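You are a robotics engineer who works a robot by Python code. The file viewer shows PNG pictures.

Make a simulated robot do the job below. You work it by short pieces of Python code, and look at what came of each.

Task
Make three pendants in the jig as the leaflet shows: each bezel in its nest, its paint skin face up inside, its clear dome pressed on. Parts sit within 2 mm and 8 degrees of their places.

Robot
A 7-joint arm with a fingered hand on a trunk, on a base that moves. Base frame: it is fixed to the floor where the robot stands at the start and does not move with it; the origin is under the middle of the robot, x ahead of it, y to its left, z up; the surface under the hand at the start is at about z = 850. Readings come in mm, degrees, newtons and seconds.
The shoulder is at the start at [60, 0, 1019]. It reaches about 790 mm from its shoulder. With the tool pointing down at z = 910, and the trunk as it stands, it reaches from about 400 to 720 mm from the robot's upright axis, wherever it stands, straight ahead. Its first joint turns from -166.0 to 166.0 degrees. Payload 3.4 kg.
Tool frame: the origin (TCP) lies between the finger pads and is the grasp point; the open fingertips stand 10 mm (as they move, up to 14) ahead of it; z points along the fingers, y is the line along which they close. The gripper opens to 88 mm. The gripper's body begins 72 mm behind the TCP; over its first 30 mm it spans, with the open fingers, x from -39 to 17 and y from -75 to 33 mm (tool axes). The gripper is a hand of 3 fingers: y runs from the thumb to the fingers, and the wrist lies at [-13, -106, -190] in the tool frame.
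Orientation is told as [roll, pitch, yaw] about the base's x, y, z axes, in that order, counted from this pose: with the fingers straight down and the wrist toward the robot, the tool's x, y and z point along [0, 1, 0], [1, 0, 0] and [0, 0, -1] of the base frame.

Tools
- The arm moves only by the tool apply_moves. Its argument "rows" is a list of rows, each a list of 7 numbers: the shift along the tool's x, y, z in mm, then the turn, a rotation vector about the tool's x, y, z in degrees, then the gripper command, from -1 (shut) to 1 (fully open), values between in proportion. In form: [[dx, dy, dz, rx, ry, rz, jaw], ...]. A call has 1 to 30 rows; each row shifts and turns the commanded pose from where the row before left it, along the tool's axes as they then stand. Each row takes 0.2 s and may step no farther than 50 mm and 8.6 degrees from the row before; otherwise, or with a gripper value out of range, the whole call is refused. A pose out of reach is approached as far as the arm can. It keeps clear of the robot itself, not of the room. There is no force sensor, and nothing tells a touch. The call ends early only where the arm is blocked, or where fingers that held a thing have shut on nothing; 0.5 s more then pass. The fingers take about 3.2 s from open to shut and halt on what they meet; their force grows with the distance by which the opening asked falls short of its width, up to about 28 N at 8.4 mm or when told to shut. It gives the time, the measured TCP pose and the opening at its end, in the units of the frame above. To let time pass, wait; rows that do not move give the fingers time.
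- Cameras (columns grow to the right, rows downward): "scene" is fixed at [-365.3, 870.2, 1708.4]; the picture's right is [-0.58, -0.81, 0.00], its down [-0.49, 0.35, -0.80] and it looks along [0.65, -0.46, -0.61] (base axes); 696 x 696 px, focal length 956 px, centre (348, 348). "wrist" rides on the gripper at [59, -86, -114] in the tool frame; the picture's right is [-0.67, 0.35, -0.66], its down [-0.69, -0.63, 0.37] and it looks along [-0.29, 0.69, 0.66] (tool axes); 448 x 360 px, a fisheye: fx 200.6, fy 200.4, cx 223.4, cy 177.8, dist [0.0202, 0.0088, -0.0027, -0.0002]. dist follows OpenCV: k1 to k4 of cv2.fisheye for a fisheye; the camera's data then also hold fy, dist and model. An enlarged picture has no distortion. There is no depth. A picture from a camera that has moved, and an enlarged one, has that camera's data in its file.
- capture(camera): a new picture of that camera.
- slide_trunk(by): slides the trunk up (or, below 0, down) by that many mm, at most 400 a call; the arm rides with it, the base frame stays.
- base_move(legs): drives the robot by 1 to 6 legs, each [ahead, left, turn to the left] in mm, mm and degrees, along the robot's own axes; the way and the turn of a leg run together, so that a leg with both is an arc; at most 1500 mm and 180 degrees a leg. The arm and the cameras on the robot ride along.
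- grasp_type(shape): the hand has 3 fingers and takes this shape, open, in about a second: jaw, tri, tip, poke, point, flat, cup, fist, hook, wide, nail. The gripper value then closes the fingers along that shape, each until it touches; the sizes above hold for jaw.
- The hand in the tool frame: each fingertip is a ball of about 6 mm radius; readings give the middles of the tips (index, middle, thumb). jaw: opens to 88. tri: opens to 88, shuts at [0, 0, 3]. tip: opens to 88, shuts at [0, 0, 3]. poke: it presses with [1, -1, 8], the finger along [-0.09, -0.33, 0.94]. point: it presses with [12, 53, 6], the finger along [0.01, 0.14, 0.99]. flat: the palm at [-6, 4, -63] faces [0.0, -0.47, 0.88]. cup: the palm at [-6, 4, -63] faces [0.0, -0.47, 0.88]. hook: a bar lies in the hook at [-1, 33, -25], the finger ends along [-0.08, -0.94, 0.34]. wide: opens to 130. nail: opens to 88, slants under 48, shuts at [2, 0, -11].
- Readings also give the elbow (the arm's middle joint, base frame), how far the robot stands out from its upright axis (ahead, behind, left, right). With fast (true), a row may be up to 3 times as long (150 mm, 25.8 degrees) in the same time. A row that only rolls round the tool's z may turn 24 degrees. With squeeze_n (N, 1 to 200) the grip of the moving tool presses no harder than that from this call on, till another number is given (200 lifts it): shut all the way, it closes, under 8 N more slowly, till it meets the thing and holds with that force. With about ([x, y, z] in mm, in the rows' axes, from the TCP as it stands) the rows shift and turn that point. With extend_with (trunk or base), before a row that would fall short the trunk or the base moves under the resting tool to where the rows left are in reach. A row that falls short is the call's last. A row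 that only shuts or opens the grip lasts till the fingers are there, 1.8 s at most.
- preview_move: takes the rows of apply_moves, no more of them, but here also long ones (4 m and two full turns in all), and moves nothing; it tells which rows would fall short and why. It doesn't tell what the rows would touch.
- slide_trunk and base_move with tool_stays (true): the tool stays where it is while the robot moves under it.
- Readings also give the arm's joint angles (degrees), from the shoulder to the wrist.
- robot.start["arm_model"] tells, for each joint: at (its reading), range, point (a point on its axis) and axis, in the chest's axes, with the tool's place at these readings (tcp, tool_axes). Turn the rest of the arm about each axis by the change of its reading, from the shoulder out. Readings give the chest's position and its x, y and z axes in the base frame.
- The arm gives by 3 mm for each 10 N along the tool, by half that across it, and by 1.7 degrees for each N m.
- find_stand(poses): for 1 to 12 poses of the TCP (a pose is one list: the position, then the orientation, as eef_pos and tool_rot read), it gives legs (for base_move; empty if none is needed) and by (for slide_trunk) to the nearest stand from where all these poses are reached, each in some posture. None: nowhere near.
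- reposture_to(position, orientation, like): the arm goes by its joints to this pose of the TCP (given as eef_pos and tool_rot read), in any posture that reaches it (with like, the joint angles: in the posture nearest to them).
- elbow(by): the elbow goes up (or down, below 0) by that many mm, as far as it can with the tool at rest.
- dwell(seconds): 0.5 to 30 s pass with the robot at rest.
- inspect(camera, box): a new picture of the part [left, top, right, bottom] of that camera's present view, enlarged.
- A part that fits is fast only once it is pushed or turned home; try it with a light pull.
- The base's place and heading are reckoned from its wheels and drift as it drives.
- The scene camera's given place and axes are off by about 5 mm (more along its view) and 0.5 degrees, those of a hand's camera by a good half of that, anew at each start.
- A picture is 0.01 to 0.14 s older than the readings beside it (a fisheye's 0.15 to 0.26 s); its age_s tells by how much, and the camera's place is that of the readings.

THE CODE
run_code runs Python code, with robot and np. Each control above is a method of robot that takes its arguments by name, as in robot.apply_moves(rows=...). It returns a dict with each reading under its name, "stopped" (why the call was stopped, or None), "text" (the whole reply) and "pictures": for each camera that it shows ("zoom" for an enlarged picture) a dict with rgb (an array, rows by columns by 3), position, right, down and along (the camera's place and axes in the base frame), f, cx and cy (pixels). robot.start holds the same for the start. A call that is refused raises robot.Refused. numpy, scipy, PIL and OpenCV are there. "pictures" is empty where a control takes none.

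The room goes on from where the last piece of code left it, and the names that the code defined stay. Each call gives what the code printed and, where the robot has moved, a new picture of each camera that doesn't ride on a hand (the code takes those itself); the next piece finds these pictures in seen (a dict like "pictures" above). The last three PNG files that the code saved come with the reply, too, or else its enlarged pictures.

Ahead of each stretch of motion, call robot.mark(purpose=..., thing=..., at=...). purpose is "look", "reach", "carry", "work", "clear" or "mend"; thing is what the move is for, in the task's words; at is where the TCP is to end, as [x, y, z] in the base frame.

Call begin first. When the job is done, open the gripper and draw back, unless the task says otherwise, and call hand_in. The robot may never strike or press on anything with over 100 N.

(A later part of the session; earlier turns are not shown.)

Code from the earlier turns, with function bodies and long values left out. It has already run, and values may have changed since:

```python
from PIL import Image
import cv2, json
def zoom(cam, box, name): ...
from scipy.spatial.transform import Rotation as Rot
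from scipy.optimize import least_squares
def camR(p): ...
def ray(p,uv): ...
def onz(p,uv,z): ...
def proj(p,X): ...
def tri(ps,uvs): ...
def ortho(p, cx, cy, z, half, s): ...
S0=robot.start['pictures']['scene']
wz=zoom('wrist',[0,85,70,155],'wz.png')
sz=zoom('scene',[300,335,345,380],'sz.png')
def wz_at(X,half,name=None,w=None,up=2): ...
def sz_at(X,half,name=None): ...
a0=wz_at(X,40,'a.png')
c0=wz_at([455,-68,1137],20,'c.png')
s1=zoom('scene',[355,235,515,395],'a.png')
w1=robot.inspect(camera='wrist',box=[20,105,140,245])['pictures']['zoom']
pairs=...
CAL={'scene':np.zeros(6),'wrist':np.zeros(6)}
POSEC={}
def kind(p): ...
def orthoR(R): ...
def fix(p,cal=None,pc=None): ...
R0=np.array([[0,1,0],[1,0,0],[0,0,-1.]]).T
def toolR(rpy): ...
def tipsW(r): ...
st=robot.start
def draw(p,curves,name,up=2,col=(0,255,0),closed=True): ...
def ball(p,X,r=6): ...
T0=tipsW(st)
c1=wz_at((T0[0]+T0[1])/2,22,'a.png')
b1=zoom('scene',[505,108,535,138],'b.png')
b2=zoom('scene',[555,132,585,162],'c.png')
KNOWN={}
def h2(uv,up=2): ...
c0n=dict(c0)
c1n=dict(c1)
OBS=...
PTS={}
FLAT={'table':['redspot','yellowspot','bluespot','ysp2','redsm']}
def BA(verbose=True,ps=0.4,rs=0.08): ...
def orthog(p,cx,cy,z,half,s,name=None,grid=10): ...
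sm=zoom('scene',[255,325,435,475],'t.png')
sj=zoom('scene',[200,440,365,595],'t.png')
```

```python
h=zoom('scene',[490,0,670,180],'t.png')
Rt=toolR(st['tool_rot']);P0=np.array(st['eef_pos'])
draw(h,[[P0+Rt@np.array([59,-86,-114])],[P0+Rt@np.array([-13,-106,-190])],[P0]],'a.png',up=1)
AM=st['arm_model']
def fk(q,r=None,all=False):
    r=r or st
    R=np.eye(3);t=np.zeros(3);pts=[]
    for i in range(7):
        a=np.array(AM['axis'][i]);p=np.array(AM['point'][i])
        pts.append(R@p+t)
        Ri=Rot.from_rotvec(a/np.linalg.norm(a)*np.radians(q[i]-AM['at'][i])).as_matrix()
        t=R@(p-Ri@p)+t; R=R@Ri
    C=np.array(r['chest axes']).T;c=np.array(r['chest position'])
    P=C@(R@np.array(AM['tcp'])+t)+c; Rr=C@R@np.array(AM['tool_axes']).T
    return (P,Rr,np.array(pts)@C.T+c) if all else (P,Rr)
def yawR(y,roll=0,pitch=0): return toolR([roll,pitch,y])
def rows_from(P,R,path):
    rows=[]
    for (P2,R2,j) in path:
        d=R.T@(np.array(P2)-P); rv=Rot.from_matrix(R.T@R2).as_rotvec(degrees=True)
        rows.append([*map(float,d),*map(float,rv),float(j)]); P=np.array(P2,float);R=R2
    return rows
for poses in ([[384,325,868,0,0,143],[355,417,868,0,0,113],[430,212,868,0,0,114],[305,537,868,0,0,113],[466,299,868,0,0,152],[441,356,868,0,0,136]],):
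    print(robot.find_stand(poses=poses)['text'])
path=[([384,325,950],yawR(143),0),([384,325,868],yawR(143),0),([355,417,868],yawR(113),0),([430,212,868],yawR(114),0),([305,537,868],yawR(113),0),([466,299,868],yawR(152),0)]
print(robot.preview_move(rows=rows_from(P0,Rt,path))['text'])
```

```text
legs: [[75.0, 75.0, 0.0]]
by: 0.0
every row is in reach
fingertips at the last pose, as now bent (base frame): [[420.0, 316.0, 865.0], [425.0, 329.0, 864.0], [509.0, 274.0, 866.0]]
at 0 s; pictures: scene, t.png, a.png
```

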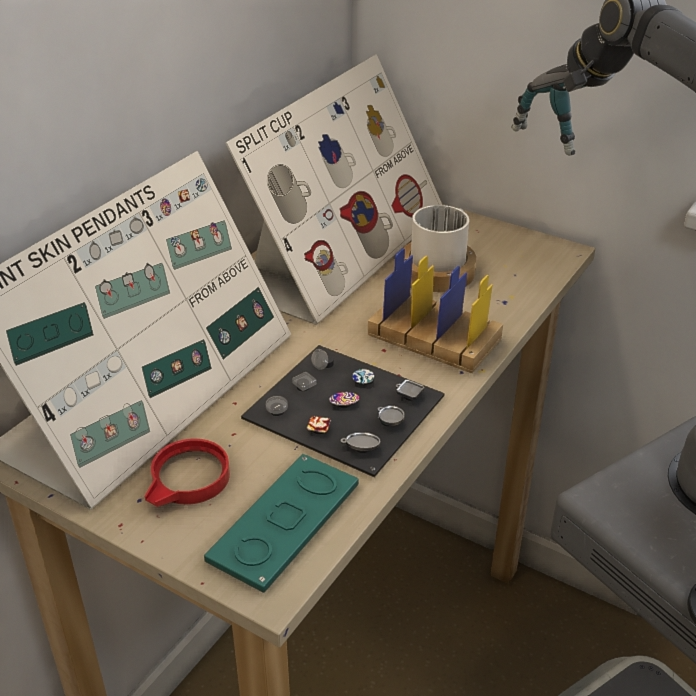

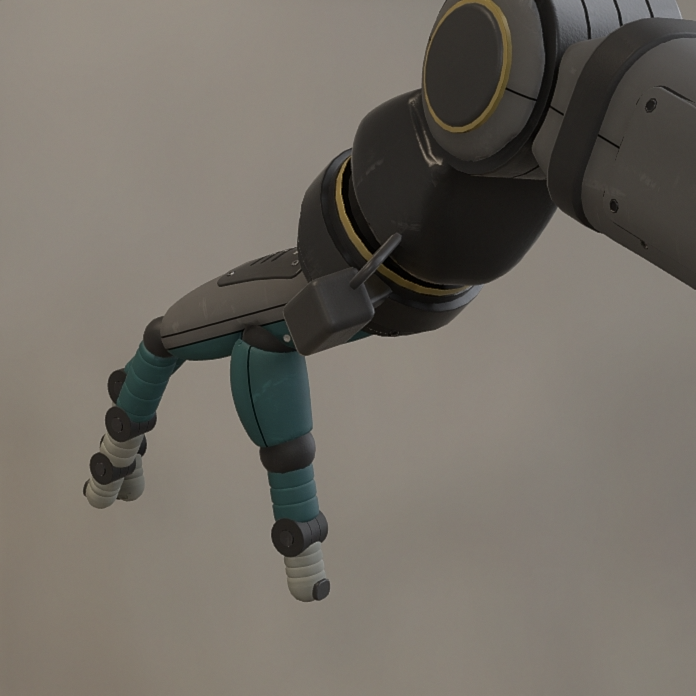

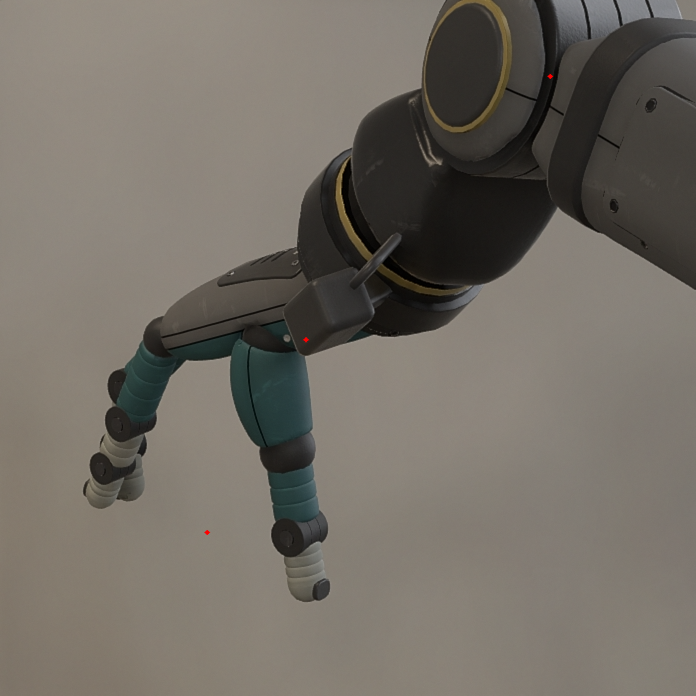

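```python
for q4 in [2,10,15,20,25,30,40,50,60]:
    q=list(AM['at']);q[3]=q4;P,R,pts=fk(q,all=True);print(q4,np.linalg.norm(pts[5]-pts[1]).round(1),end='; ')
def wd(P,R): return np.linalg.norm(np.array(P)+R@np.array([-13,-106,-190])-np.array([60,0,1019]))
print()
for n,P,y in [('bo',[384,325,868],143),('no',[355,417,868],113),('bs',[430,212,868],114),('nr',[305,537,868],113),('so',[466,299,868],152),('so+',[466,299,905],152),('ss',[441,356,868],136),('ss',[441,356,868],46),('ds',[528,326,868],93),('dr',[503,383,868],90)]:
    print(n,y,wd(P,yawR(y)).round(0))
for y in (152,158,165):
    path=[([384,325,950],yawR(143),0),([466,299,905],yawR(y),0),([466,299,868],yawR(y),0)]
    print(robot.preview_move(rows=rows_from(P0,Rt,path))['text'])
print(robot.find_stand(poses=[[384,325,868,0,0,143],[355,417,868,0,0,113],[430,212,868,0,0,114],[305,537,868,0,0,113]])['text'])
# leaflet plane
for n,uv in [('L1 front right',[290,335]),('L1 front left',[92,506]),('L2 front left',[317,322])]: print(n,onz(fix(S0),uv,851).round(0))
print('L1 top right',tri([fix(S0),fix(wz)],[[197,152],[304,100]]),'L2 top left',tri([fix(S0),fix(wz)],[[227,142],[343,153]]))
```

```text
2 572.2; 10 574.9; 15 575.2; 20 574.3; 25 572.4; 30 569.5; 40 560.3; 50 546.9; 60 529.4; 
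bo 143 499.0
no 113 478.0
bs 114 443.0
nr 113 537.0
so 152 570.0
so+ 152 574.0
ss 136 551.0
ss 46 418.0
ds 93 536.0
dr 90 535.0
every row is in reach
fingertips at the last pose, as now bent (base frame): [[420.0, 316.0, 865.0], [425.0, 329.0, 864.0], [509.0, 274.0, 866.0]]
would fall short: row 2 (row 2: the arm is stretched; short by 9.0 mm and 1.0 degrees; another posture of the arm reaches the last pose; with extend_with the robot looks for a place from which the rows are in reach)
fingertips at the last pose, as now bent (base frame): [[418.0, 311.0, 865.0], [422.0, 325.0, 864.0], [512.0, 279.0, 866.0]]
would fall short: row 2, 3 (row 2: joint 6 at its end (1 is at the shoulder); short by 16.0 mm and 4.0 degrees; no clear posture reaches the last pose from here; it does with the base 100.0 mm ahead and 0.0 to the left; it does with the tool turned by [8.0, -13.0, 0.0] degrees about the base axes; with extend_with the robot looks for a place from which the rows are in reach)
fingertips at the last pose, as now bent (base frame): [[417.0, 305.0, 865.0], [419.0, 319.0, 864.0], [514.0, 285.0, 866.0]]
legs: [[75.0, 75.0, 0.0]]
by: 0.0
L1 front right [[649. 272. 851.]]
L1 front left [[487. 658. 851.]]
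L2 front left [[654. 220. 851.]]
L1 top right (array([ 783.81930359,  331.26778918, 1116.38019591]), [np.float64(1.2655195276828188), np.float64(1.2655195276830207)]) L2 top left (array([ 785.94766731,  281.50971904, 1115.81984284]), [np.float64(0.4145173508597246), np.float64(0.41451735085939745)])
at 0 s; pictures: scene
```

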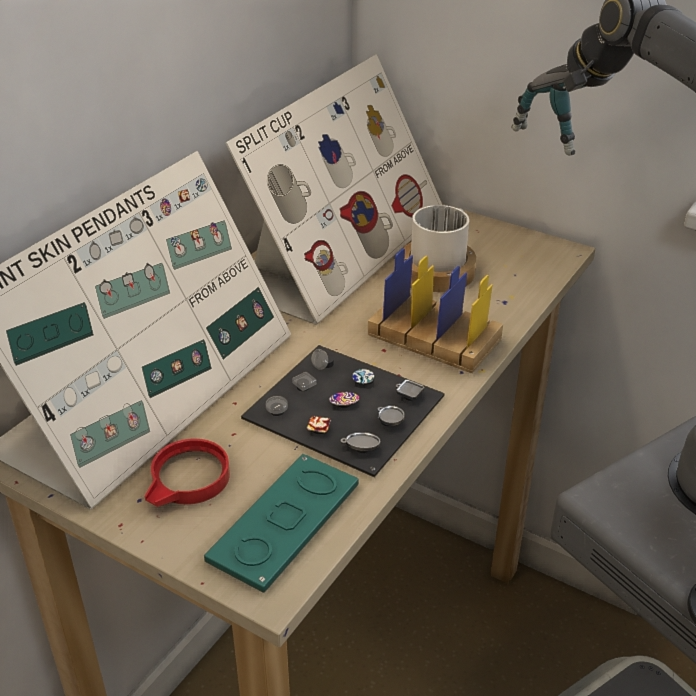

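```python
q=fix(S0)
for uv in ([556,498],[551,530]):
    d=ray(q,uv)[0]
    for y in (236,268): print((q['position']+d*(y-q['position'][1])/d[1]).round(0))
print('leg right',onz(q,[505,578],0).round(0),'table corners',onz(q,[[283,632],[594,249]],851).round(0))
print(robot.find_stand(poses=[[384,325,868,0,0,143],[355,417,868,0,0,113],[430,212,868,0,0,114],[305,537,868,0,0,113],[466,299,905,0,0,152],[441,356,868,0,0,136],[528,326,868,0,0,93],[553,283,868,0,0,150]])['text'])
```

```text
[133. 236. 916.]
[108. 268. 956.]
[132. 236. 864.]
[107. 268. 906.]
leg right [[ 591. -226.    0.]] table corners [[ 198.  564.  851.]
 [ 562. -292.  851.]]
legs: [[150.0, 150.0, 0.0]]
by: -100.0
at 0 s; pictures: scene
```

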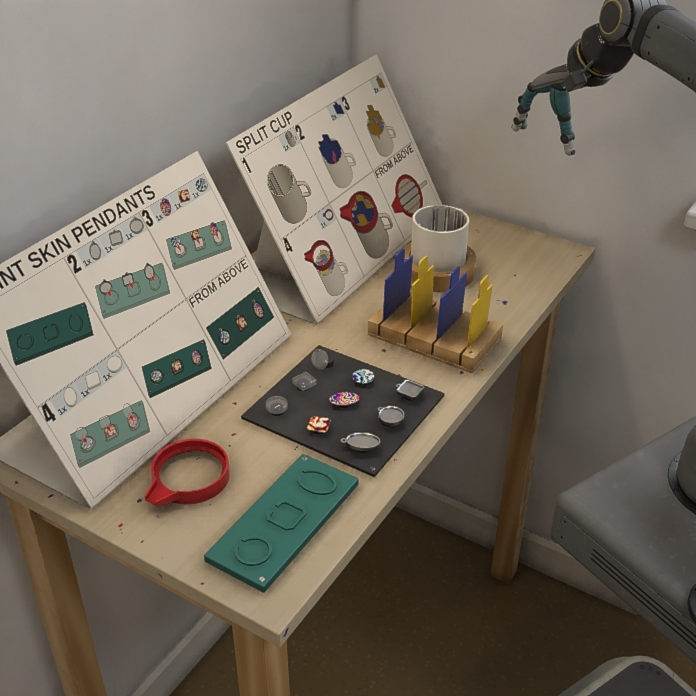

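```python
d=ray(fix(a0),[h2([335,461]),h2([705,471])]); n=np.cross(d[0],d[1]); n/=np.linalg.norm(n); n*=np.sign(n[2]); print(n,np.degrees(np.arccos(n[2])),np.degrees(np.arctan2(n[1],n[0])))
print('post top',tri([fix(a0),fix(sz)],[h2([558,509]),[424,374]]))
print('mat screw',tri([fix(w1),fix(sz)],[h2([269,107]),[312,210]]))
print('mat corner',tri([fix(w1),fix(sz)],[h2([309,110]),[291,152]]))
q=fix(sz);o=fix(a0)['position']
for uv in [[315,538],[380,520],[415,470],[436,380],[428,305],[400,262],[345,230]]:
    dd=ray(q,uv)[0]; print((q['position']+dd*((o-q['position'])@n)/(dd@n)).round(1))
```

```text
[0.27378749 0.7224652  0.63488932] 50.58822426205097 69.24515206791706
post top (array([550.29893291, 269.62560878, 865.76371169]), [np.float64(0.15485507342018548), np.float64(0.1548550734199462)])
mat screw (array([586.92601883, 258.06995986, 857.28438521]), [np.float64(0.09918350659297571), np.float64(0.099183506593126)])
mat corner (array([596.64472994, 253.95358372, 856.35907118]), [np.float64(0.22668851829479902), np.float64(0.22668851829490533)])
[542.3 287.4 859.7]
[534.8 285.  865.5]
[534.5 281.3 869.9]
[539.8 275.4 874.4]
[547.8 270.9 876.1]
[555.8 268.6 875.2]
[566.7 267.6 871.7]
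at 0 s; pictures: none, as the robot has not moved
```

```python
robot.mark(purpose='reach',thing='oval bezel',at=[379,330,870])
r=robot.base_move(legs=[[75,75,0]])
print(r['text'])
LAST=r
CMD={'P':np.array(r['eef_pos'],float),'R':toolR(r['tool_rot']),'j':1.0}
def jaw(w): return float(np.clip(w/44-1,-1,1))
from scipy.spatial.transform import Slerp
def plan(vias,R1=None,j1=None,v=40,w=7.5,blend=True,nmin=1,rwin=(0,1)):
    P=[CMD['P']]+[np.array(p,float) for p in vias]
    R1=CMD['R'] if R1 is None else R1; j1=CMD['j'] if j1 is None else j1
    P=np.array(P)
    if blend and len(P)>2:
        Q=[P[0]]
        for i in range(1,len(P)-1):
            a=P[i-1]-P[i];b=P[i+1]-P[i];la,lb=np.linalg.norm(a),np.linalg.norm(b);rr=0.5*min(la,lb)
            for t in np.linspace(0,1,12): Q.append((1-t)**2*(P[i]+a/la*rr)+2*t*(1-t)*P[i]+t*t*(P[i]+b/lb*rr))
        P=np.array(Q+[P[-1]])
    s=np.r_[0,np.cumsum(np.linalg.norm(np.diff(P,axis=0),axis=1))];L=s[-1]
    ang=np.linalg.norm(Rot.from_matrix(CMD['R'].T@R1).as_rotvec(degrees=True))
    n=max(nmin,int(np.ceil(max(1.5*L/v,1.5*ang/w/(rwin[1]-rwin[0])))))
    sl=Slerp([0,1],Rot.from_matrix([CMD['R'],R1]));out=[]
    for k in range(1,n+1):
        t=k/n;u=t*t*(3-2*t); tr=np.clip((t-rwin[0])/(rwin[1]-rwin[0]),0,1); ur=tr*tr*(3-2*tr)
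        p=np.array([np.interp(u*L,s,P[:,i]) for i in range(3)]) if L>1e-9 else P[-1]
        out.append((p,sl(ur).as_matrix(),CMD['j']+(j1-CMD['j'])*min(1,t*1.3)))
    return out
def run(path,**kw):
    global LAST
    for i in range(0,len(path),30):
        part=path[i:i+30]
        r=robot.apply_moves(rows=rows_from(CMD['P'],CMD['R'],part),**kw); LAST=r
        CMD['P'],CMD['R'],CMD['j']=np.array(part[-1][0]),part[-1][1],part[-1][2]
        if r['stopped']: print('STOPPED',r['text']); raise RuntimeError('stopped')
    print('t',r['time'],'pos',r['eef_pos'],'cmd',CMD['P'].round(1),'rot',r['tool_rot'],'w',r['width'],'tips',r['fingertips'])
    return r
def prev(path): print(robot.preview_move(rows=rows_from(CMD['P'],CMD['R'],path))['text'])
prev([([440,230,1050],yawR(70),0),([379,330,920],yawR(143),0),([379,330,870],yawR(143),0),([355,417,868],yawR(113),0),([425,217,870],yawR(114),0),([305,537,868],yawR(113),0),([466,299,905],yawR(152),0),([466,299,868],yawR(152),0),([441,356,868],yawR(136),0),([528,326,868],yawR(93),0),([551,279,868],yawR(-21,roll=-50),0)])
```

```text
time: 1.4
eef_pos: [579.1, 4.2, 1136.9]
tool_rot: [-0.1, 0.0, -0.2]
width: 87.5
shape: jaw
fingertips: [[5.0, 49.0, 2.1], [-9.3, 50.5, 3.0], [0.1, -49.9, 0.8]]
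joint angles: [-5.3, 1.3, -19.2, 86.3, 10.4, 56.6, -16.7]
elbow: [174.8, 63.6, 1281.6]
trunk travel left (down, up): [-492.0, 98.0]
robot x, y, heading: [75.5, 70.9, -0.1]
stands out: [568.0, 278.0, 280.0, 280.0]
chest position: [73.4, 73.2, 1019.9]
chest axes: [[1.0, -0.0012, 0.0003], [0.0012, 1.0, -0.0006], [-0.0003, 0.0006, 1.0]]
every row is in reach
fingertips at the last pose, as now bent (base frame): [[597.0, 262.0, 863.0], [595.0, 253.0, 873.0], [504.0, 295.0, 867.0]]
at 1 s; pictures: scene
```

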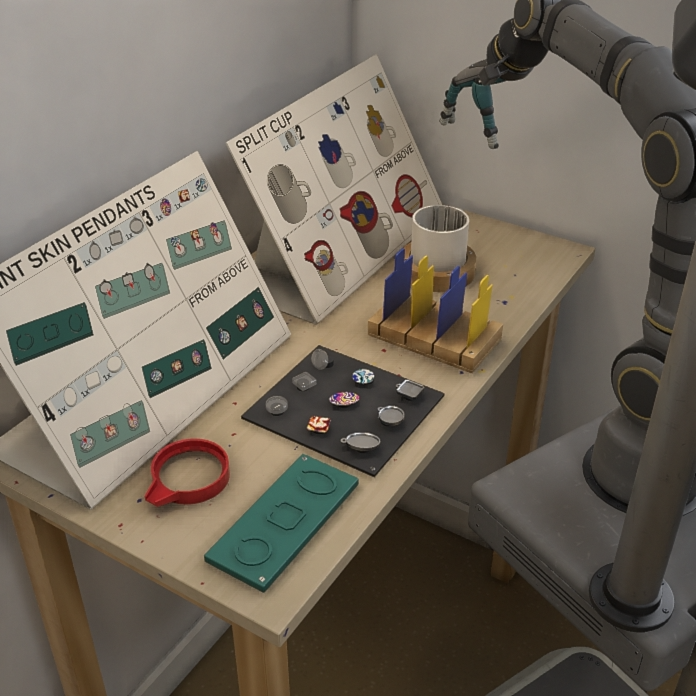

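```python
sa=zoom('scene',[100,290,520,640],'t.png')
orthog(sa,430,330,851,300,1.6,'a.png',50)
sz2=zoom('scene',[300,335,345,380],'b.png')
w=robot.capture(camera='wrist')['pictures']['wrist']; Image.fromarray(w['rgb']).resize((896,720)).save('c.png')
print(w['position'], np.array(LAST['eef_pos'])+toolR(LAST['tool_rot'])@np.array([59,-86,-114]))
```

```text
[ 492.4   63.  1251.3] [ 493.30716659   63.69871293 1250.79685199]
at 1 s; pictures: a.png, b.png, c.png
```

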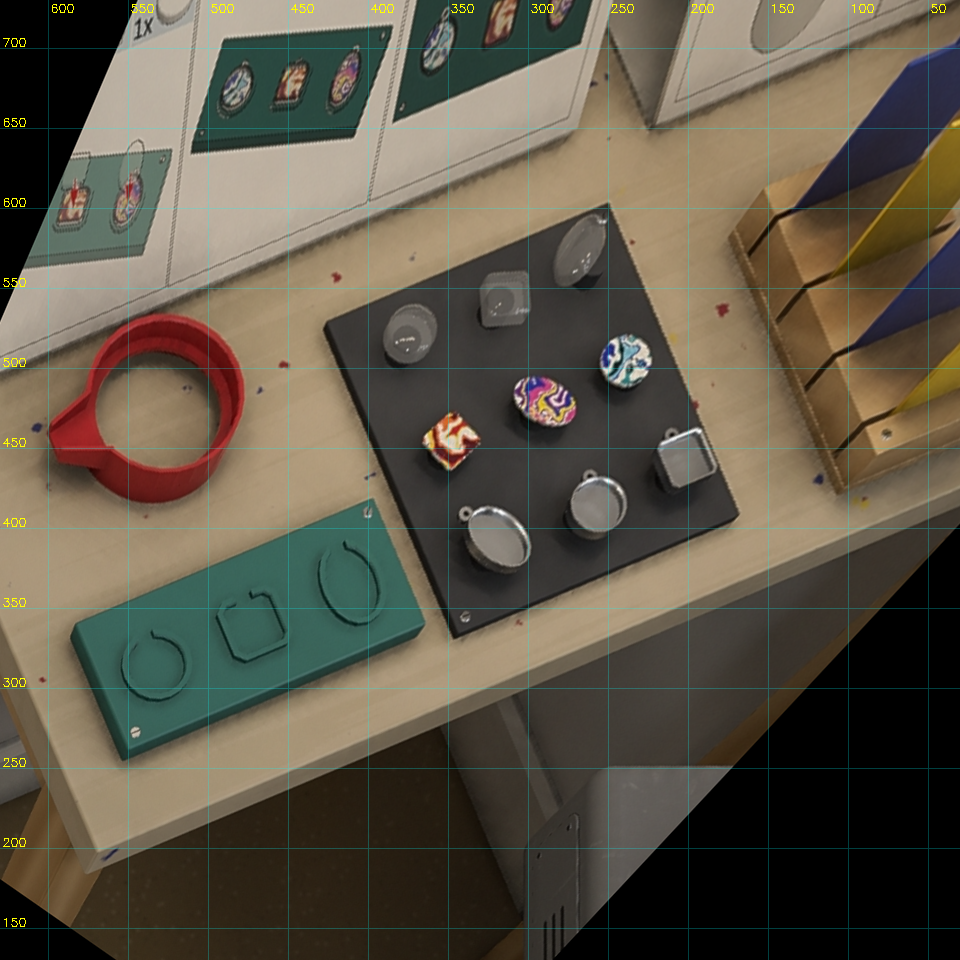

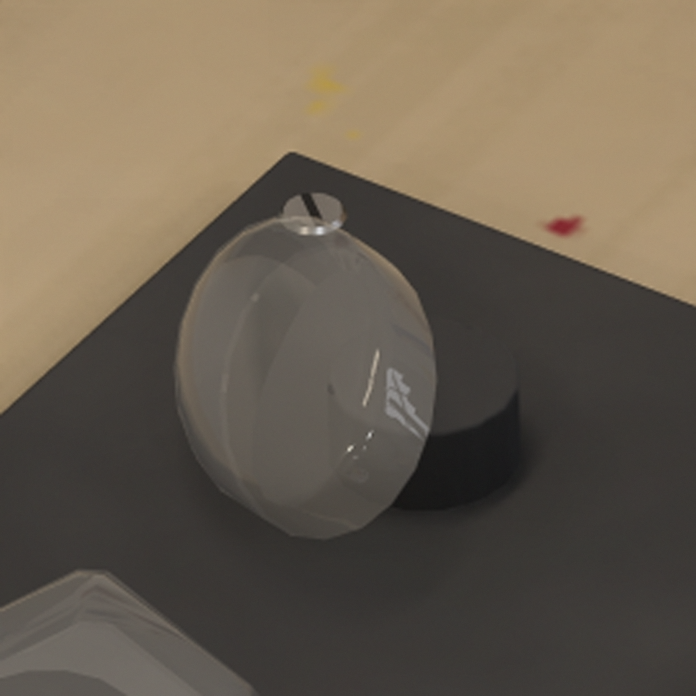

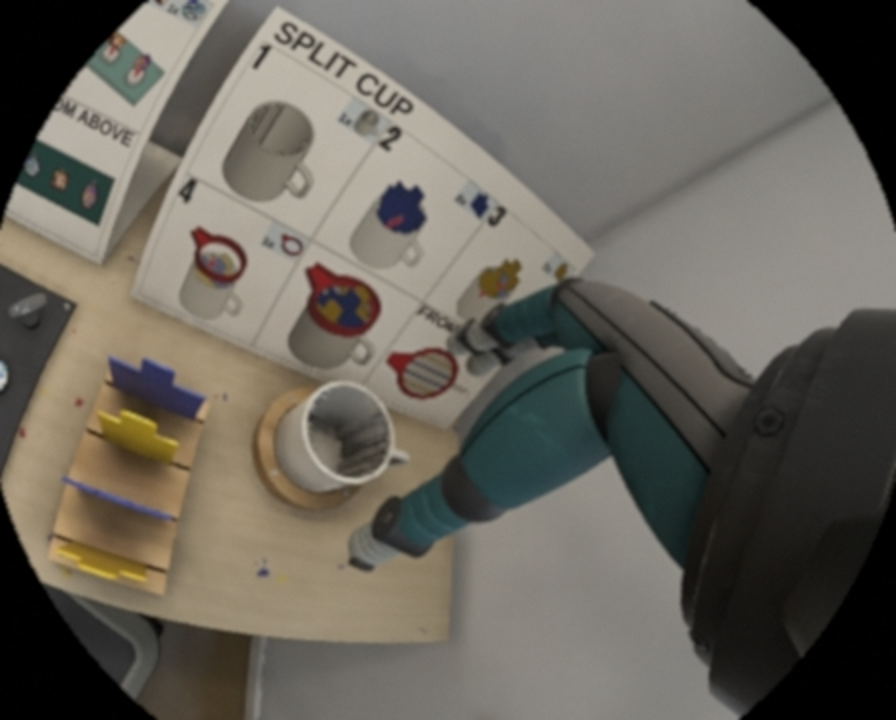

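```python
LM={'Lred':([536,179,851],8),'Lred2':([557,420,851],7),'Lred3':([502,453,851],7),'Lblue1':([433,398.5,851],4.5),'Lblue2':([487,467,851],5),'Lred4':([579,235,851],4),'Lred5':([341,306,851],5),'Lred6':([305,603,851],5),'Lblue3':([463,607,851],5),'Lblue4':([431,118,851],4),'Lblue':([528,-54,851],10),'Lyel':([518.4,209.5,851],4),'Lblue5':([678,260,851],5),'Lblue6':([570,372,851],5),
'Kround':([488,250,867.5],9),'Koval':([464,300,867.5],9),'Ksq':([439,357,867.5],8),'Smat1':([587,258,857.3],2.6),'Smat2':([339,343.5,857.3],2.6),'Sjig1':([399.7,406.5,862],2.6),'Sjig2':([264,549.8,862],2.6)}
REF={}
for k,(X,hf) in LM.items():
    uv=proj(fix(S0),X)[0]; box=[int(uv[0])-40,int(uv[1])-40,int(uv[0])+40,int(uv[1])+40]
    p=robot.inspect(camera='scene',box=box)['pictures']['zoom']
    REF[k]=(p,proj(fix(p),X)[0],hf); PTS[k]=np.array(X,float)
FLAT['table']+= [k for k in LM if k[0]=='L']; FLAT['skins']=[k for k in LM if k[0]=='K']; FLAT['sm']=['Smat1','Smat2']; FLAT['sj']=['Sjig1','Sjig2']
PID=[0]; POSES={}
def newpose():
    global W
    PID[0]+=1; W=robot.capture(camera='wrist')['pictures']['wrist']; W['pid']=PID[0]; POSES[PID[0]]=(LAST,dict(CMD),W); return W
def wzoom(X,half,name=None,up=2):
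    q=fix(W); X=np.array(X,float)
    c=camR(q)@(X-q['position']); 
    if c[2]<=0 or max(abs(c[0]),abs(c[1]))/c[2]>2.0: return None
    uv=proj(q,X)[0]; h=max(half/np.linalg.norm(c)*W['f'],4)
    if not(3<uv[0]<445 and 3<uv[1]<357): return None
    box=[int(max(0,np.floor(uv[0]-h))),int(max(0,np.floor(uv[1]-h))),int(min(448,np.ceil(uv[0]+h))),int(min(360,np.ceil(uv[1]+h)))]
    p=robot.inspect(camera='wrist',box=box)['pictures']['zoom']; p['pid']=W['pid']
    if name: im=Image.fromarray(p['rgb']); im.resize((im.width*up,im.height*up),Image.BICUBIC).save(name)
    return p
def match(k,p,search=6,s=8):
    rp,ruv,hf=REF[k]; X=PTS[k]; Xr=onz(fix(rp),ruv,X[2])[0]
    hf=round(hf*s)/s
    T=ortho(fix(rp),Xr[0],Xr[1],X[2],hf,s).astype(np.float32); I=ortho(fix(p),X[0],X[1],X[2],hf+search,s).astype(np.float32)
    T=cv2.GaussianBlur(T,(0,0),1.2); I=cv2.GaussianBlur(I,(0,0),1.5)
    m=cv2.matchTemplate(I,T,cv2.TM_CCOEFF_NORMED); _,mx,_,(u,v)=cv2.minMaxLoc(m)
    if not(0<u<m.shape[1]-1 and 0<v<m.shape[0]-1): return None,0,None
    du=0.5*(m[v,u-1]-m[v,u+1])/(m[v,u-1]-2*m[v,u]+m[v,u+1]); dv=0.5*(m[v-1,u]-m[v+1,u])/(m[v-1,u]-2*m[v,u]+m[v+1,u])
    sh=np.array([search-(v+dv)/s,search-(u+du)/s,0])
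    return proj(fix(p),X+sh)[0],mx,sh
GONE=set()
def landmarks(search=6,thr=0.85):
    out=[]
    for k in REF:
        if k in GONE: continue
        d=np.linalg.norm(PTS[k]-W['position'])
        p=wzoom(PTS[k],max(20,d*0.15))
        if p is None: continue
        uv,sc,sh=match(k,p,search)
        if uv is None or sc<thr or not(5<uv[0]<p['rgb'].shape[1]-5 and 5<uv[1]<p['rgb'].shape[0]-5): continue
        if not any(o[2]==k for o in OBS): OBS.append((REF[k][0],REF[k][1],k,0.8))
        OBS.append((p,uv,k,max(0.7,0.12*p['f']/d))); out.append((k,round(sc,2),sh[:2].round(1).tolist()))
    print(out)
newpose(); landmarks()
T1=tipsW(LAST)
def sfing(name=None,half=60):
    uv=proj(fix(S0),LAST['eef_pos'])[0]; box=[int(uv[0])-half,int(uv[1])-half,int(uv[0])+half,int(uv[1])+half]
    p=robot.inspect(camera='scene',box=box)['pictures']['zoom']
    if name: draw(p,[ball(p,t,r) for t,r in zip(tipsW(LAST),(5.7,5.7,6.8))],name,up=1)
    return p
f1=sfing('a.png',45)
run(plan([[425,235,1030]],yawR(85),jaw(65),v=45))
newpose(); landmarks()
Image.fromarray(W['rgb']).resize((896,720)).save('c.png')
f2=sfing('b.png',45)
```

```text
[('Lred', 1.0, [-1.0, 0.7]), ('Lred4', 0.88, [-1.1, 0.6]), ('Lblue', 1.0, [-1.0, 0.2])]
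t 6.3 pos [424.4, 234.3, 1029.0] cmd [ 425.  235. 1030.] rot [-0.1, 0.0, 85.1] w 66.9 tips [[5.2, 38.5, 3.1], [-9.2, 37.3, 3.0], [0.4, -39.0, 2.7]]
[('Lred', 1.0, [-0.5, -1.1]), ('Lred2', 1.0, [-0.5, -1.5]), ('Lblue2', 0.99, [-0.5, -1.4]), ('Lred4', 0.87, [-0.5, -1.2]), ('Lred5', 0.99, [-0.2, -0.3]), ('Lred6', 0.99, [0.3, -1.2]), ('Lblue4', 1.0, [-0.4, -0.9]), ('Lblue6', 0.99, [-0.6, -1.4]), ('Koval', 0.99, [-0.2, -1.0]), ('Ksq', 0.99, [-0.1, -1.0]), ('Sjig2', 0.9, [-1.4, 2.0])]
at 6 s; pictures: scene, a.png, c.png, b.png
```

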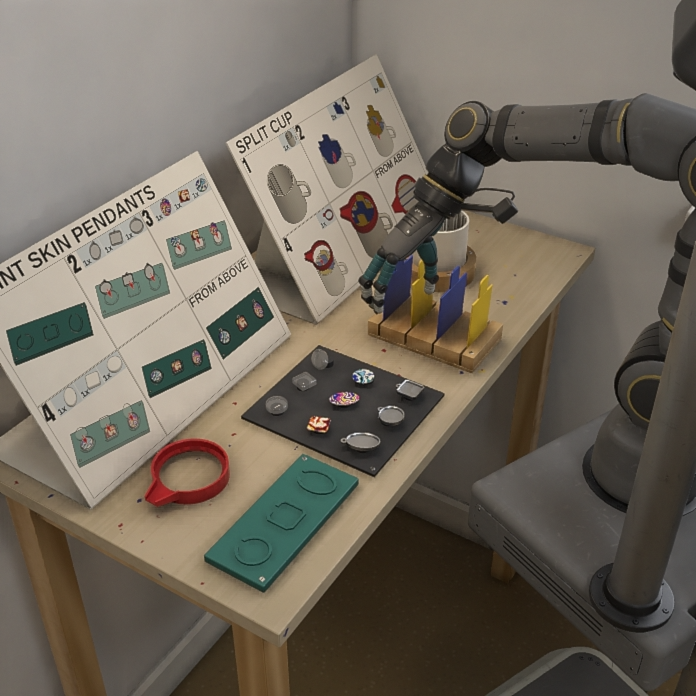

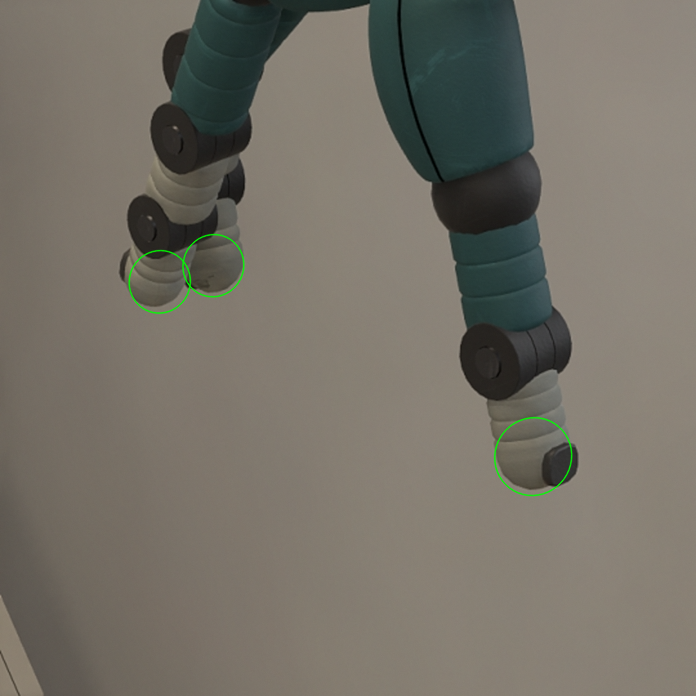

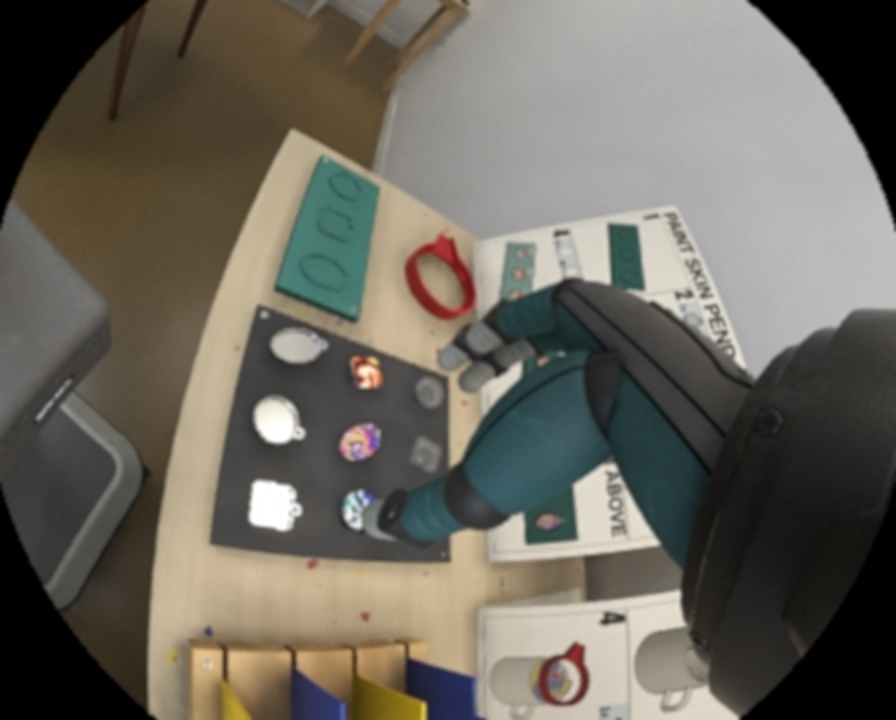

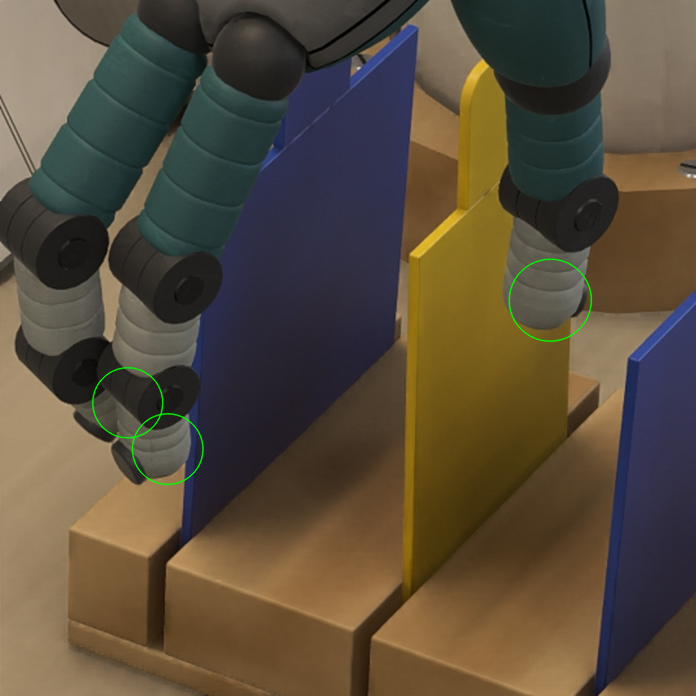

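```python
TIPPID={'i0':(0,w1),'m0':(0,w1),'t0':(0,w1)}
for i,o in enumerate(OBS):
    if o[0] is c1n: OBS[i]=(c1,)+o[1:]
    if o[0] is c0n: OBS[i]=(c0,)+o[1:]
OBS[:]=[o for o in OBS if o[2]!='Sjig2']
def addtip(p,uv,pid,i,sig=3):
    n='tip%d_%d'%(pid,i); KNOWN[n]=tipsW(POSES[pid][0])[i]; TIPPID[n]=(pid,POSES[pid][2]); OBS.append((p,np.array(uv,float),n,sig))
addtip(f1,[155,277],1,0);addtip(f1,[212,261],1,1);addtip(f1,[530,453],1,2);addtip(f2,[159,446],2,0);addtip(f2,[543,291],2,2)
def posemap(w,c):
    R=orthoR(camR(w)); R2=Rot.from_rotvec(np.radians(c[3:])).as_matrix()@R; A=R2.T@R
    return A, np.array(w['position'])+R.T@c[:3]-A@np.array(w['position'])
def BA(verbose=True,ps=0.4,rs=0.08):
    names=sorted({o[2] for o in OBS if o[2] not in KNOWN})
    pids=sorted({o[0]['pid'] for o in OBS if 'pid' in o[0]})
    for n in names:
        if n not in PTS:
            oo=[o for o in OBS if o[2]==n]
            PTS[n]=tri([fix(o[0]) for o in oo],[o[1] for o in oo])[0]
    x0=np.r_[CAL['scene'],CAL['wrist'],np.concatenate([POSEC.get(i,np.zeros(6)) for i in pids]),np.concatenate([PTS[n] for n in names])]
    # vectorised
    Rg=np.array([orthoR(camR(o[0])) for o in OBS]);Pg=np.array([o[0]['position'] for o in OBS]);F=np.array([o[0]['f'] for o in OBS])[:,None]
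    UV=np.array([o[1]-[o[0]['cx'],o[0]['cy']] for o in OBS]);SG=np.array([o[3] for o in OBS])[:,None]
    ci=np.array([0 if kind(o[0])=='scene' else 1+pids.index(o[0]['pid']) for o in OBS])
    kn=sorted(KNOWN); alln=names+kn; pi=np.array([alln.index(o[2]) for o in OBS])
    fl=[[alln.index(n) for n in f if n in alln] for f in FLAT.values()]; fl=[f for f in fl if len(f)>1]
    pri=np.array([[2,2,2,.2,.2,.2] if i==0 else [ps]*3+[rs]*3 for i in pids]); np_=len(pids)
    def res(x,det=False):
        pc=x[12:12+6*np_].reshape(-1,6); C=np.vstack([x[:6],x[6:12]+pc]); P=x[12+6*np_:].reshape(-1,3)
        K=[]
        for n in kn:
            pid,w=TIPPID[n]; A,t=posemap(w,pc[pids.index(pid)] if pid in pids else np.zeros(6)); K.append(A@KNOWN[n]+t)
        X=np.vstack([P,K])[pi]; dR=Rot.from_rotvec(np.radians(C[:,3:])).as_matrix()[ci]
        c=np.einsum('nij,nj->ni',dR,np.einsum('nij,nj->ni',Rg,X-Pg)-C[ci,:3])
        e=(F*c[:,:2]/c[:,2:]-UV)/SG
        if det: return e
        return np.concatenate([e.ravel(),x[:6]/[5,5,8,.5,.5,.5],x[6:12]/[3,3,4,.3,.3,.3],(pc/pri).ravel()]+[(P[f,2]-P[f,2].mean())/0.08 for f in fl])
    s=least_squares(res,x0,loss='soft_l1',f_scale=2.0,x_scale='jac',max_nfev=40)
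    x=s.x; CAL['scene']=x[:6].copy();CAL['wrist']=x[6:12].copy()
    for j,i in enumerate(pids): POSEC[i]=x[12+6*j:18+6*j].copy()
    for j,n in enumerate(names): PTS[n]=x[12+6*np_+3*j:][:3].copy()
    if verbose:
        print('cost',round(s.cost,1),'n',len(s.fun)-len(x),{k:v.round(2).tolist() for k,v in CAL.items()})
        print({k:POSEC[k].round(2).tolist() for k in pids[-4:]})
        e=res(x,True); print('outl',[(o[2],o[0].get('pid'),ee.round(1)) for o,ee in zip(OBS,e) if np.abs(ee).max()>2.2])
        print('table',PTS['Lred'].round(2),'skin',PTS['Koval'].round(2))
BA()
PARTS={'bo':[379,330,872],'br':[397,271,872],'bs':[426,217,872],'so':[464,300,867.5],'ss':[439,357,867.5],'sr':[488,250,867.5],'no':[357,416,863],'ns':[331,476,863],'nr':[305,537,863],'ds':[526,327,868],'dr':[502,384,868],'do':[551,279,868]}
VIEWS={k:[] for k in PARTS}
for k,X in PARTS.items():
    uv=proj(fix(S0),X)[0]; box=[int(uv[0])-30,int(uv[1])-30,int(uv[0])+30,int(uv[1])+30]
    VIEWS[k].append(robot.inspect(camera='scene',box=box)['pictures']['zoom'])
def views(keys,name=None):
    ims=[]
    for k in keys:
        p=wzoom(PARTS[k][:3],32)
        if p is not None:
            VIEWS[k].append(p); im=cv2.resize(p['rgb'],(300,300)); cv2.putText(im,'%s %d'%(k,len(VIEWS[k])-1),(5,20),0,0.7,(255,255,0),2); ims.append(im)
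    if name:
        while len(ims)%4: ims.append(np.zeros_like(ims[0]))
        Image.fromarray(np.vstack([np.hstack(ims[i:i+4]) for i in range(0,len(ims),4)])).save(name)
views(PARTS,'a.png')
```

```text
cost 12.1 n 67 {'scene': [-2.23, 1.31, 10.17, -0.49, 0.55, 0.51], 'wrist': [2.18, -0.65, 1.73, -0.13, 0.07, -0.05]}
{0: [-0.44, 0.4, -0.14, 0.04, 0.04, -0.06], 1: [-0.01, 0.11, 0.15, 0.03, -0.04, 0.01], 2: [0.13, -0.16, -0.05, -0.05, 0.03, -0.0]}
outl [('tip2_2', None, array([0.9, 2.2]))]
table [534.92 178.47 851.87] skin [463.24 299.11 868.12]
at 6 s; pictures: a.png
```

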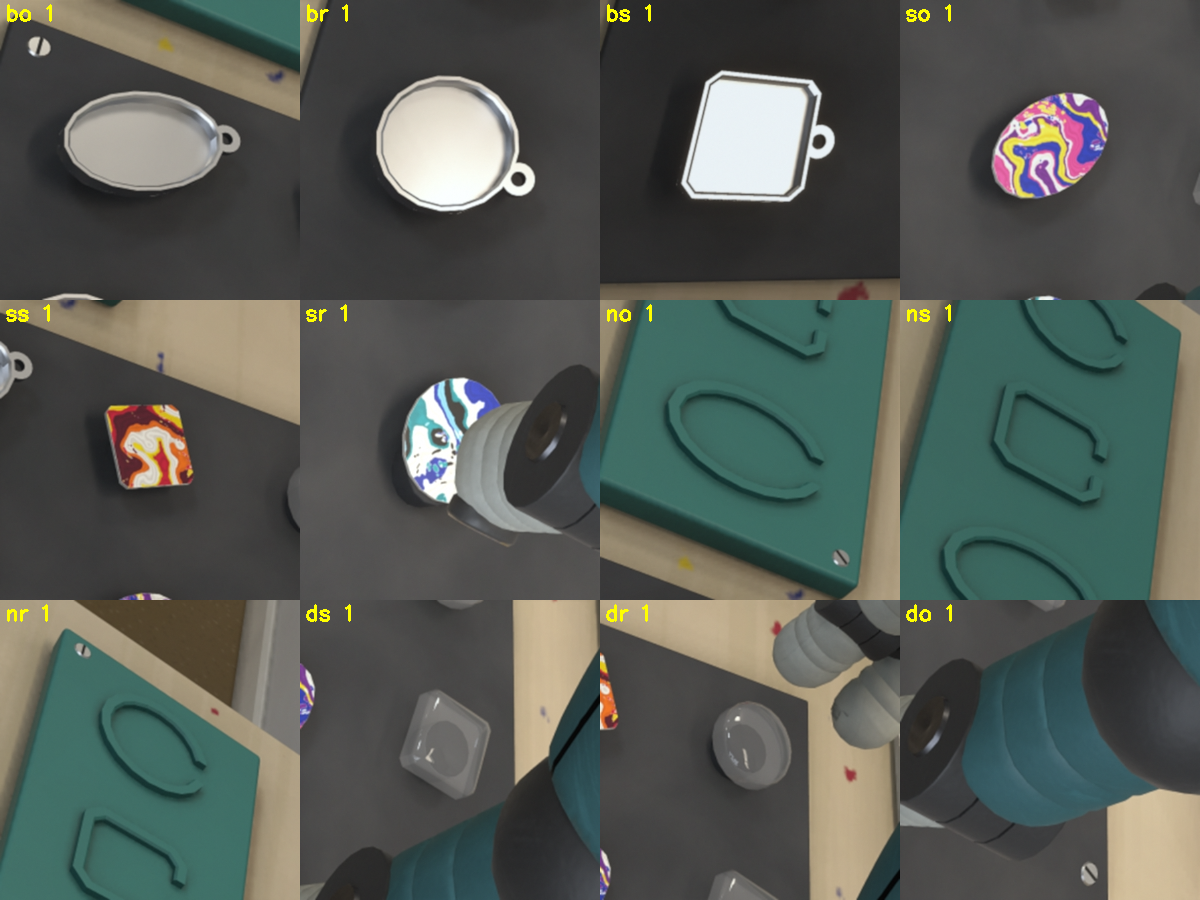

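```python
run(plan([[382,325,965],[378,329,902]],yawR(143),jaw(46),v=45))
newpose(); landmarks(); BA()
views(PARTS,'a.png')
f3=sfing('b.png',45)
p=wzoom(CMD['P']-[0,0,15],55)
def tipsC():
    A,t=posemap(W,POSEC.get(W['pid'],np.zeros(6))); return tipsW(LAST)@A.T+t
def toolC():
    A,t=posemap(W,POSEC.get(W['pid'],np.zeros(6))); return A@np.array(LAST['eef_pos'])+t, A@toolR(LAST['tool_rot'])
RAD=(5.6,5.6,6.6)
draw(p,[ball(p,t,r) for t,r in zip(tipsC(),RAD)],'c.png');
```

```text
t 9.0 pos [377.8, 328.0, 901.9] cmd [378. 329. 902.] rot [-0.3, 0.1, 143.0] w 45.8 tips [[5.1, 28.6, 3.4], [-9.1, 29.5, 2.8], [0.2, -30.4, 2.9]]
[('Lred3', 1.0, [-4.5, -4.9]), ('Lblue2', 0.99, [-3.5, -5.2]), ('Lred5', 0.96, [1.5, -3.9]), ('Koval', 0.96, [-1.2, -2.3]), ('Ksq', 0.99, [-1.3, -3.8])]
cost 38.9 n 77 {'scene': [-0.65, 1.72, 5.29, -0.45, 0.63, 0.6], 'wrist': [1.91, -0.66, 1.49, -0.12, -0.06, -0.05]}
{0: [-0.21, 0.85, 0.13, 0.01, 0.04, 0.04], 1: [-0.04, 0.19, 0.38, -0.01, -0.06, 0.09], 2: [-0.29, 0.25, 0.17, -0.08, 0.23, 0.07], 3: [1.69, -0.34, -0.22, 0.1, -0.26, -0.38]}
outl []
table [535.51 178.09 849.69] skin [463.29 299.15 866.04]
at 9 s; pictures: scene, a.png, b.png, c.png
```

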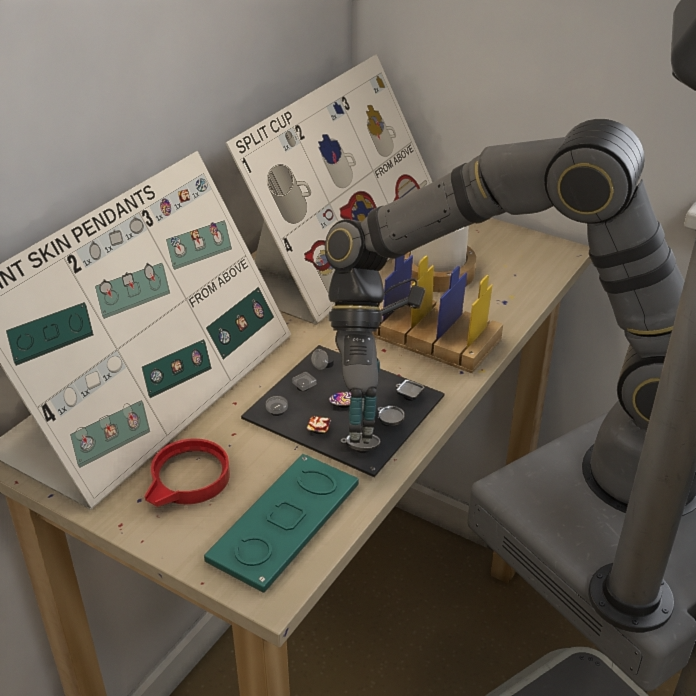

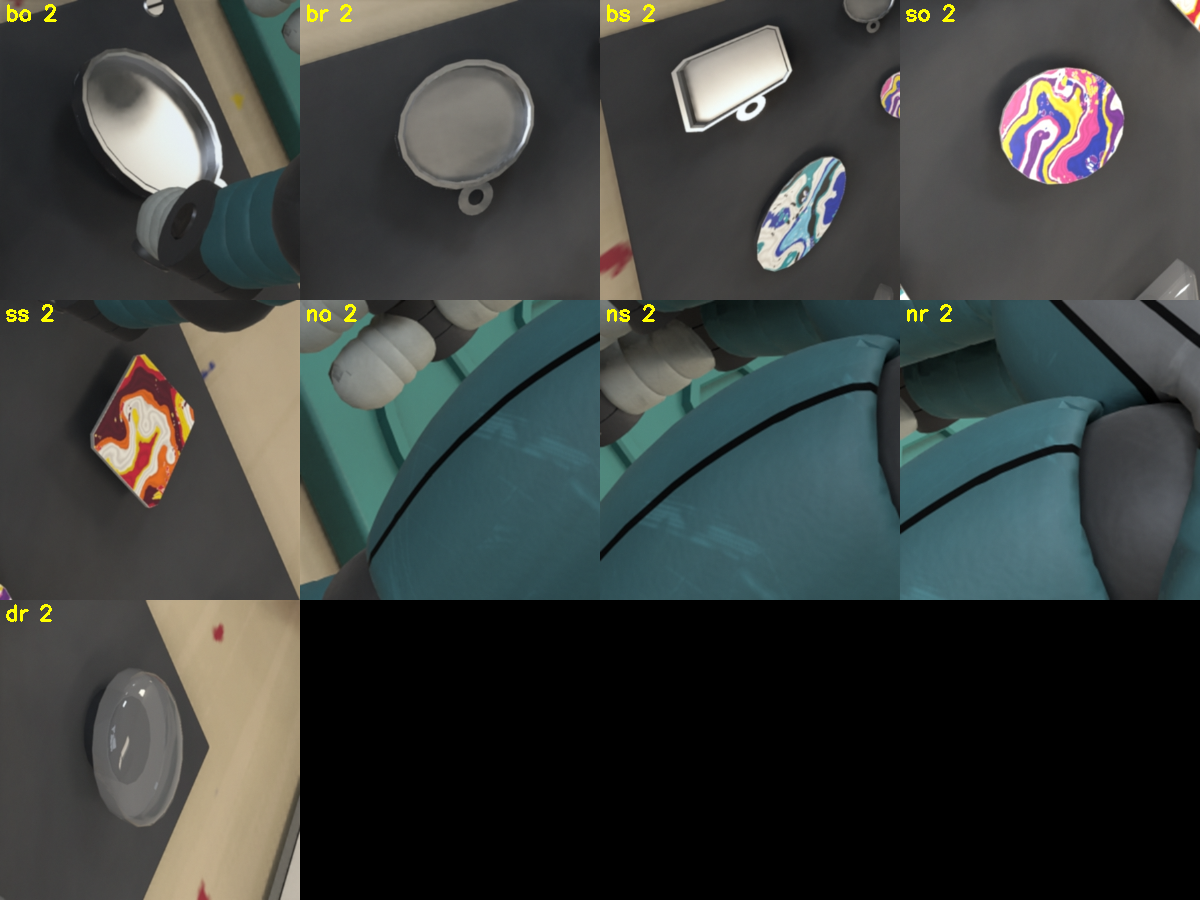

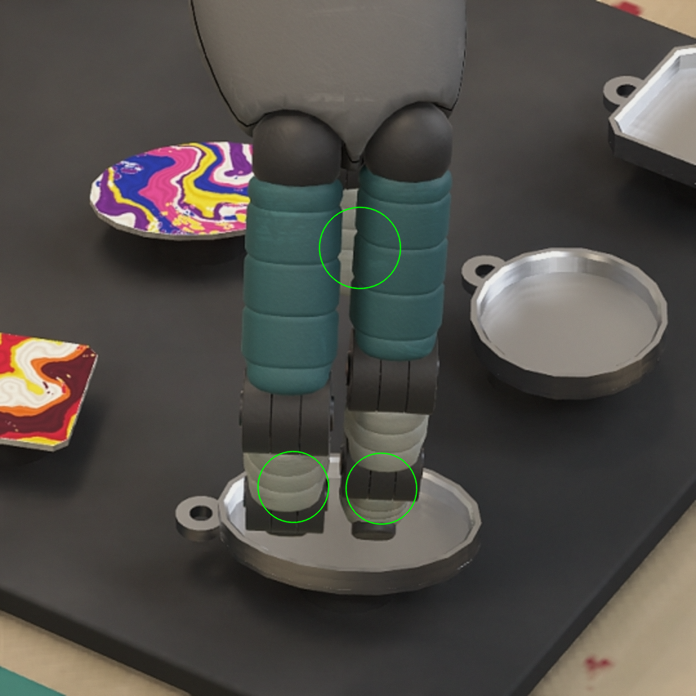

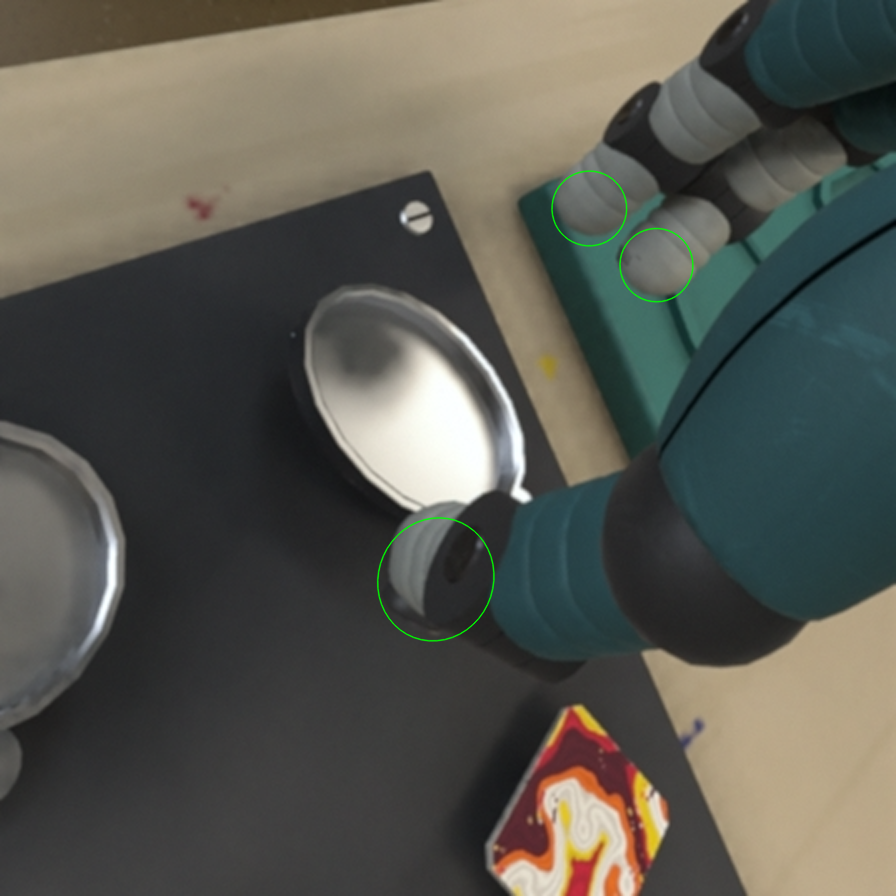

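```python
r=robot.capture(camera='wrist'); print(r['text']); print(r.keys())
w=r['pictures']['wrist']; print(w['position'],W['position'],w['along'],W['along'],w['age_s'],W['age_s'])
old=p
p=wzoom(CMD['P']-[0,0,15],55)
print(p['position'],old['position'],p['age_s'])
d=np.abs(p['rgb'].astype(int)-old['rgb'].astype(int)).clip(0,63)*4
Image.fromarray(d.astype(np.uint8)).save('a.png')
print(LAST['text'])
for i in (1,2,3):
    r=POSES[i][0]; P,R=fk(r['joint angles'],r); print(i,(P-r['eef_pos']).round(1), Rot.from_matrix(R@toolR(r['tool_rot']).T).as_rotvec(degrees=True).round(2), r['chest position'], toolR(r['tool_rot']).T@(POSES[i][2]['position']-r['eef_pos']))
```

```text
taken
dict_keys(['stopped', 'text', 'taken', 'pictures'])
[ 409.7  229.1 1015.7] [ 409.7  229.1 1015.7] [-0.3805  0.6463 -0.6614] [-0.3805  0.6463 -0.6614] 0.217 0.217
[ 409.7  229.1 1015.7] [ 409.7  229.1 1015.7] 0.217
time: 9.0
eef_pos: [377.8, 328.0, 901.9]
tool_rot: [-0.3, 0.1, 143.0]
width: 45.8
shape: jaw
fingertips: [[5.1, 28.6, 3.4], [-9.1, 29.5, 2.8], [0.2, -30.4, 2.9]]
joint angles: [-32.2, 20.2, -1.4, 106.7, 36.3, 72.6, -129.7]
elbow: [239.6, 136.1, 1253.2]
joints allow a turn about the tool's z of: [80.0, -120.0]
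trunk travel left (down, up): [-492.0, 98.0]
robot x, y, heading: [75.4, 70.8, -0.1]
stands out: [446.0, 278.0, 304.0, 280.0]
chest position: [73.3, 73.5, 1019.9]
chest axes: [[1.0, -0.0011, 0.0003], [0.0011, 1.0, -0.0009], [-0.0003, 0.0009, 1.0]]
1 [-0.1 -0.9  0.9] [ 0.08 -0.09  0.14] [73.4, 73.2, 1019.9] [  58.29724763  -86.9047221  -114.50192224]
2 [-0.2 -0.9  1.4] [-0.07  0.07 -0.14] [73.1, 73.2, 1019.9] [  60.2045822   -84.46837902 -115.30525238]
3 [0.  0.2 1.7] [ 0.07 -0.02  0.07] [73.3, 73.5, 1019.9] [  59.19125811  -85.19446747 -113.96296624]
at 9 s; pictures: a.png
```

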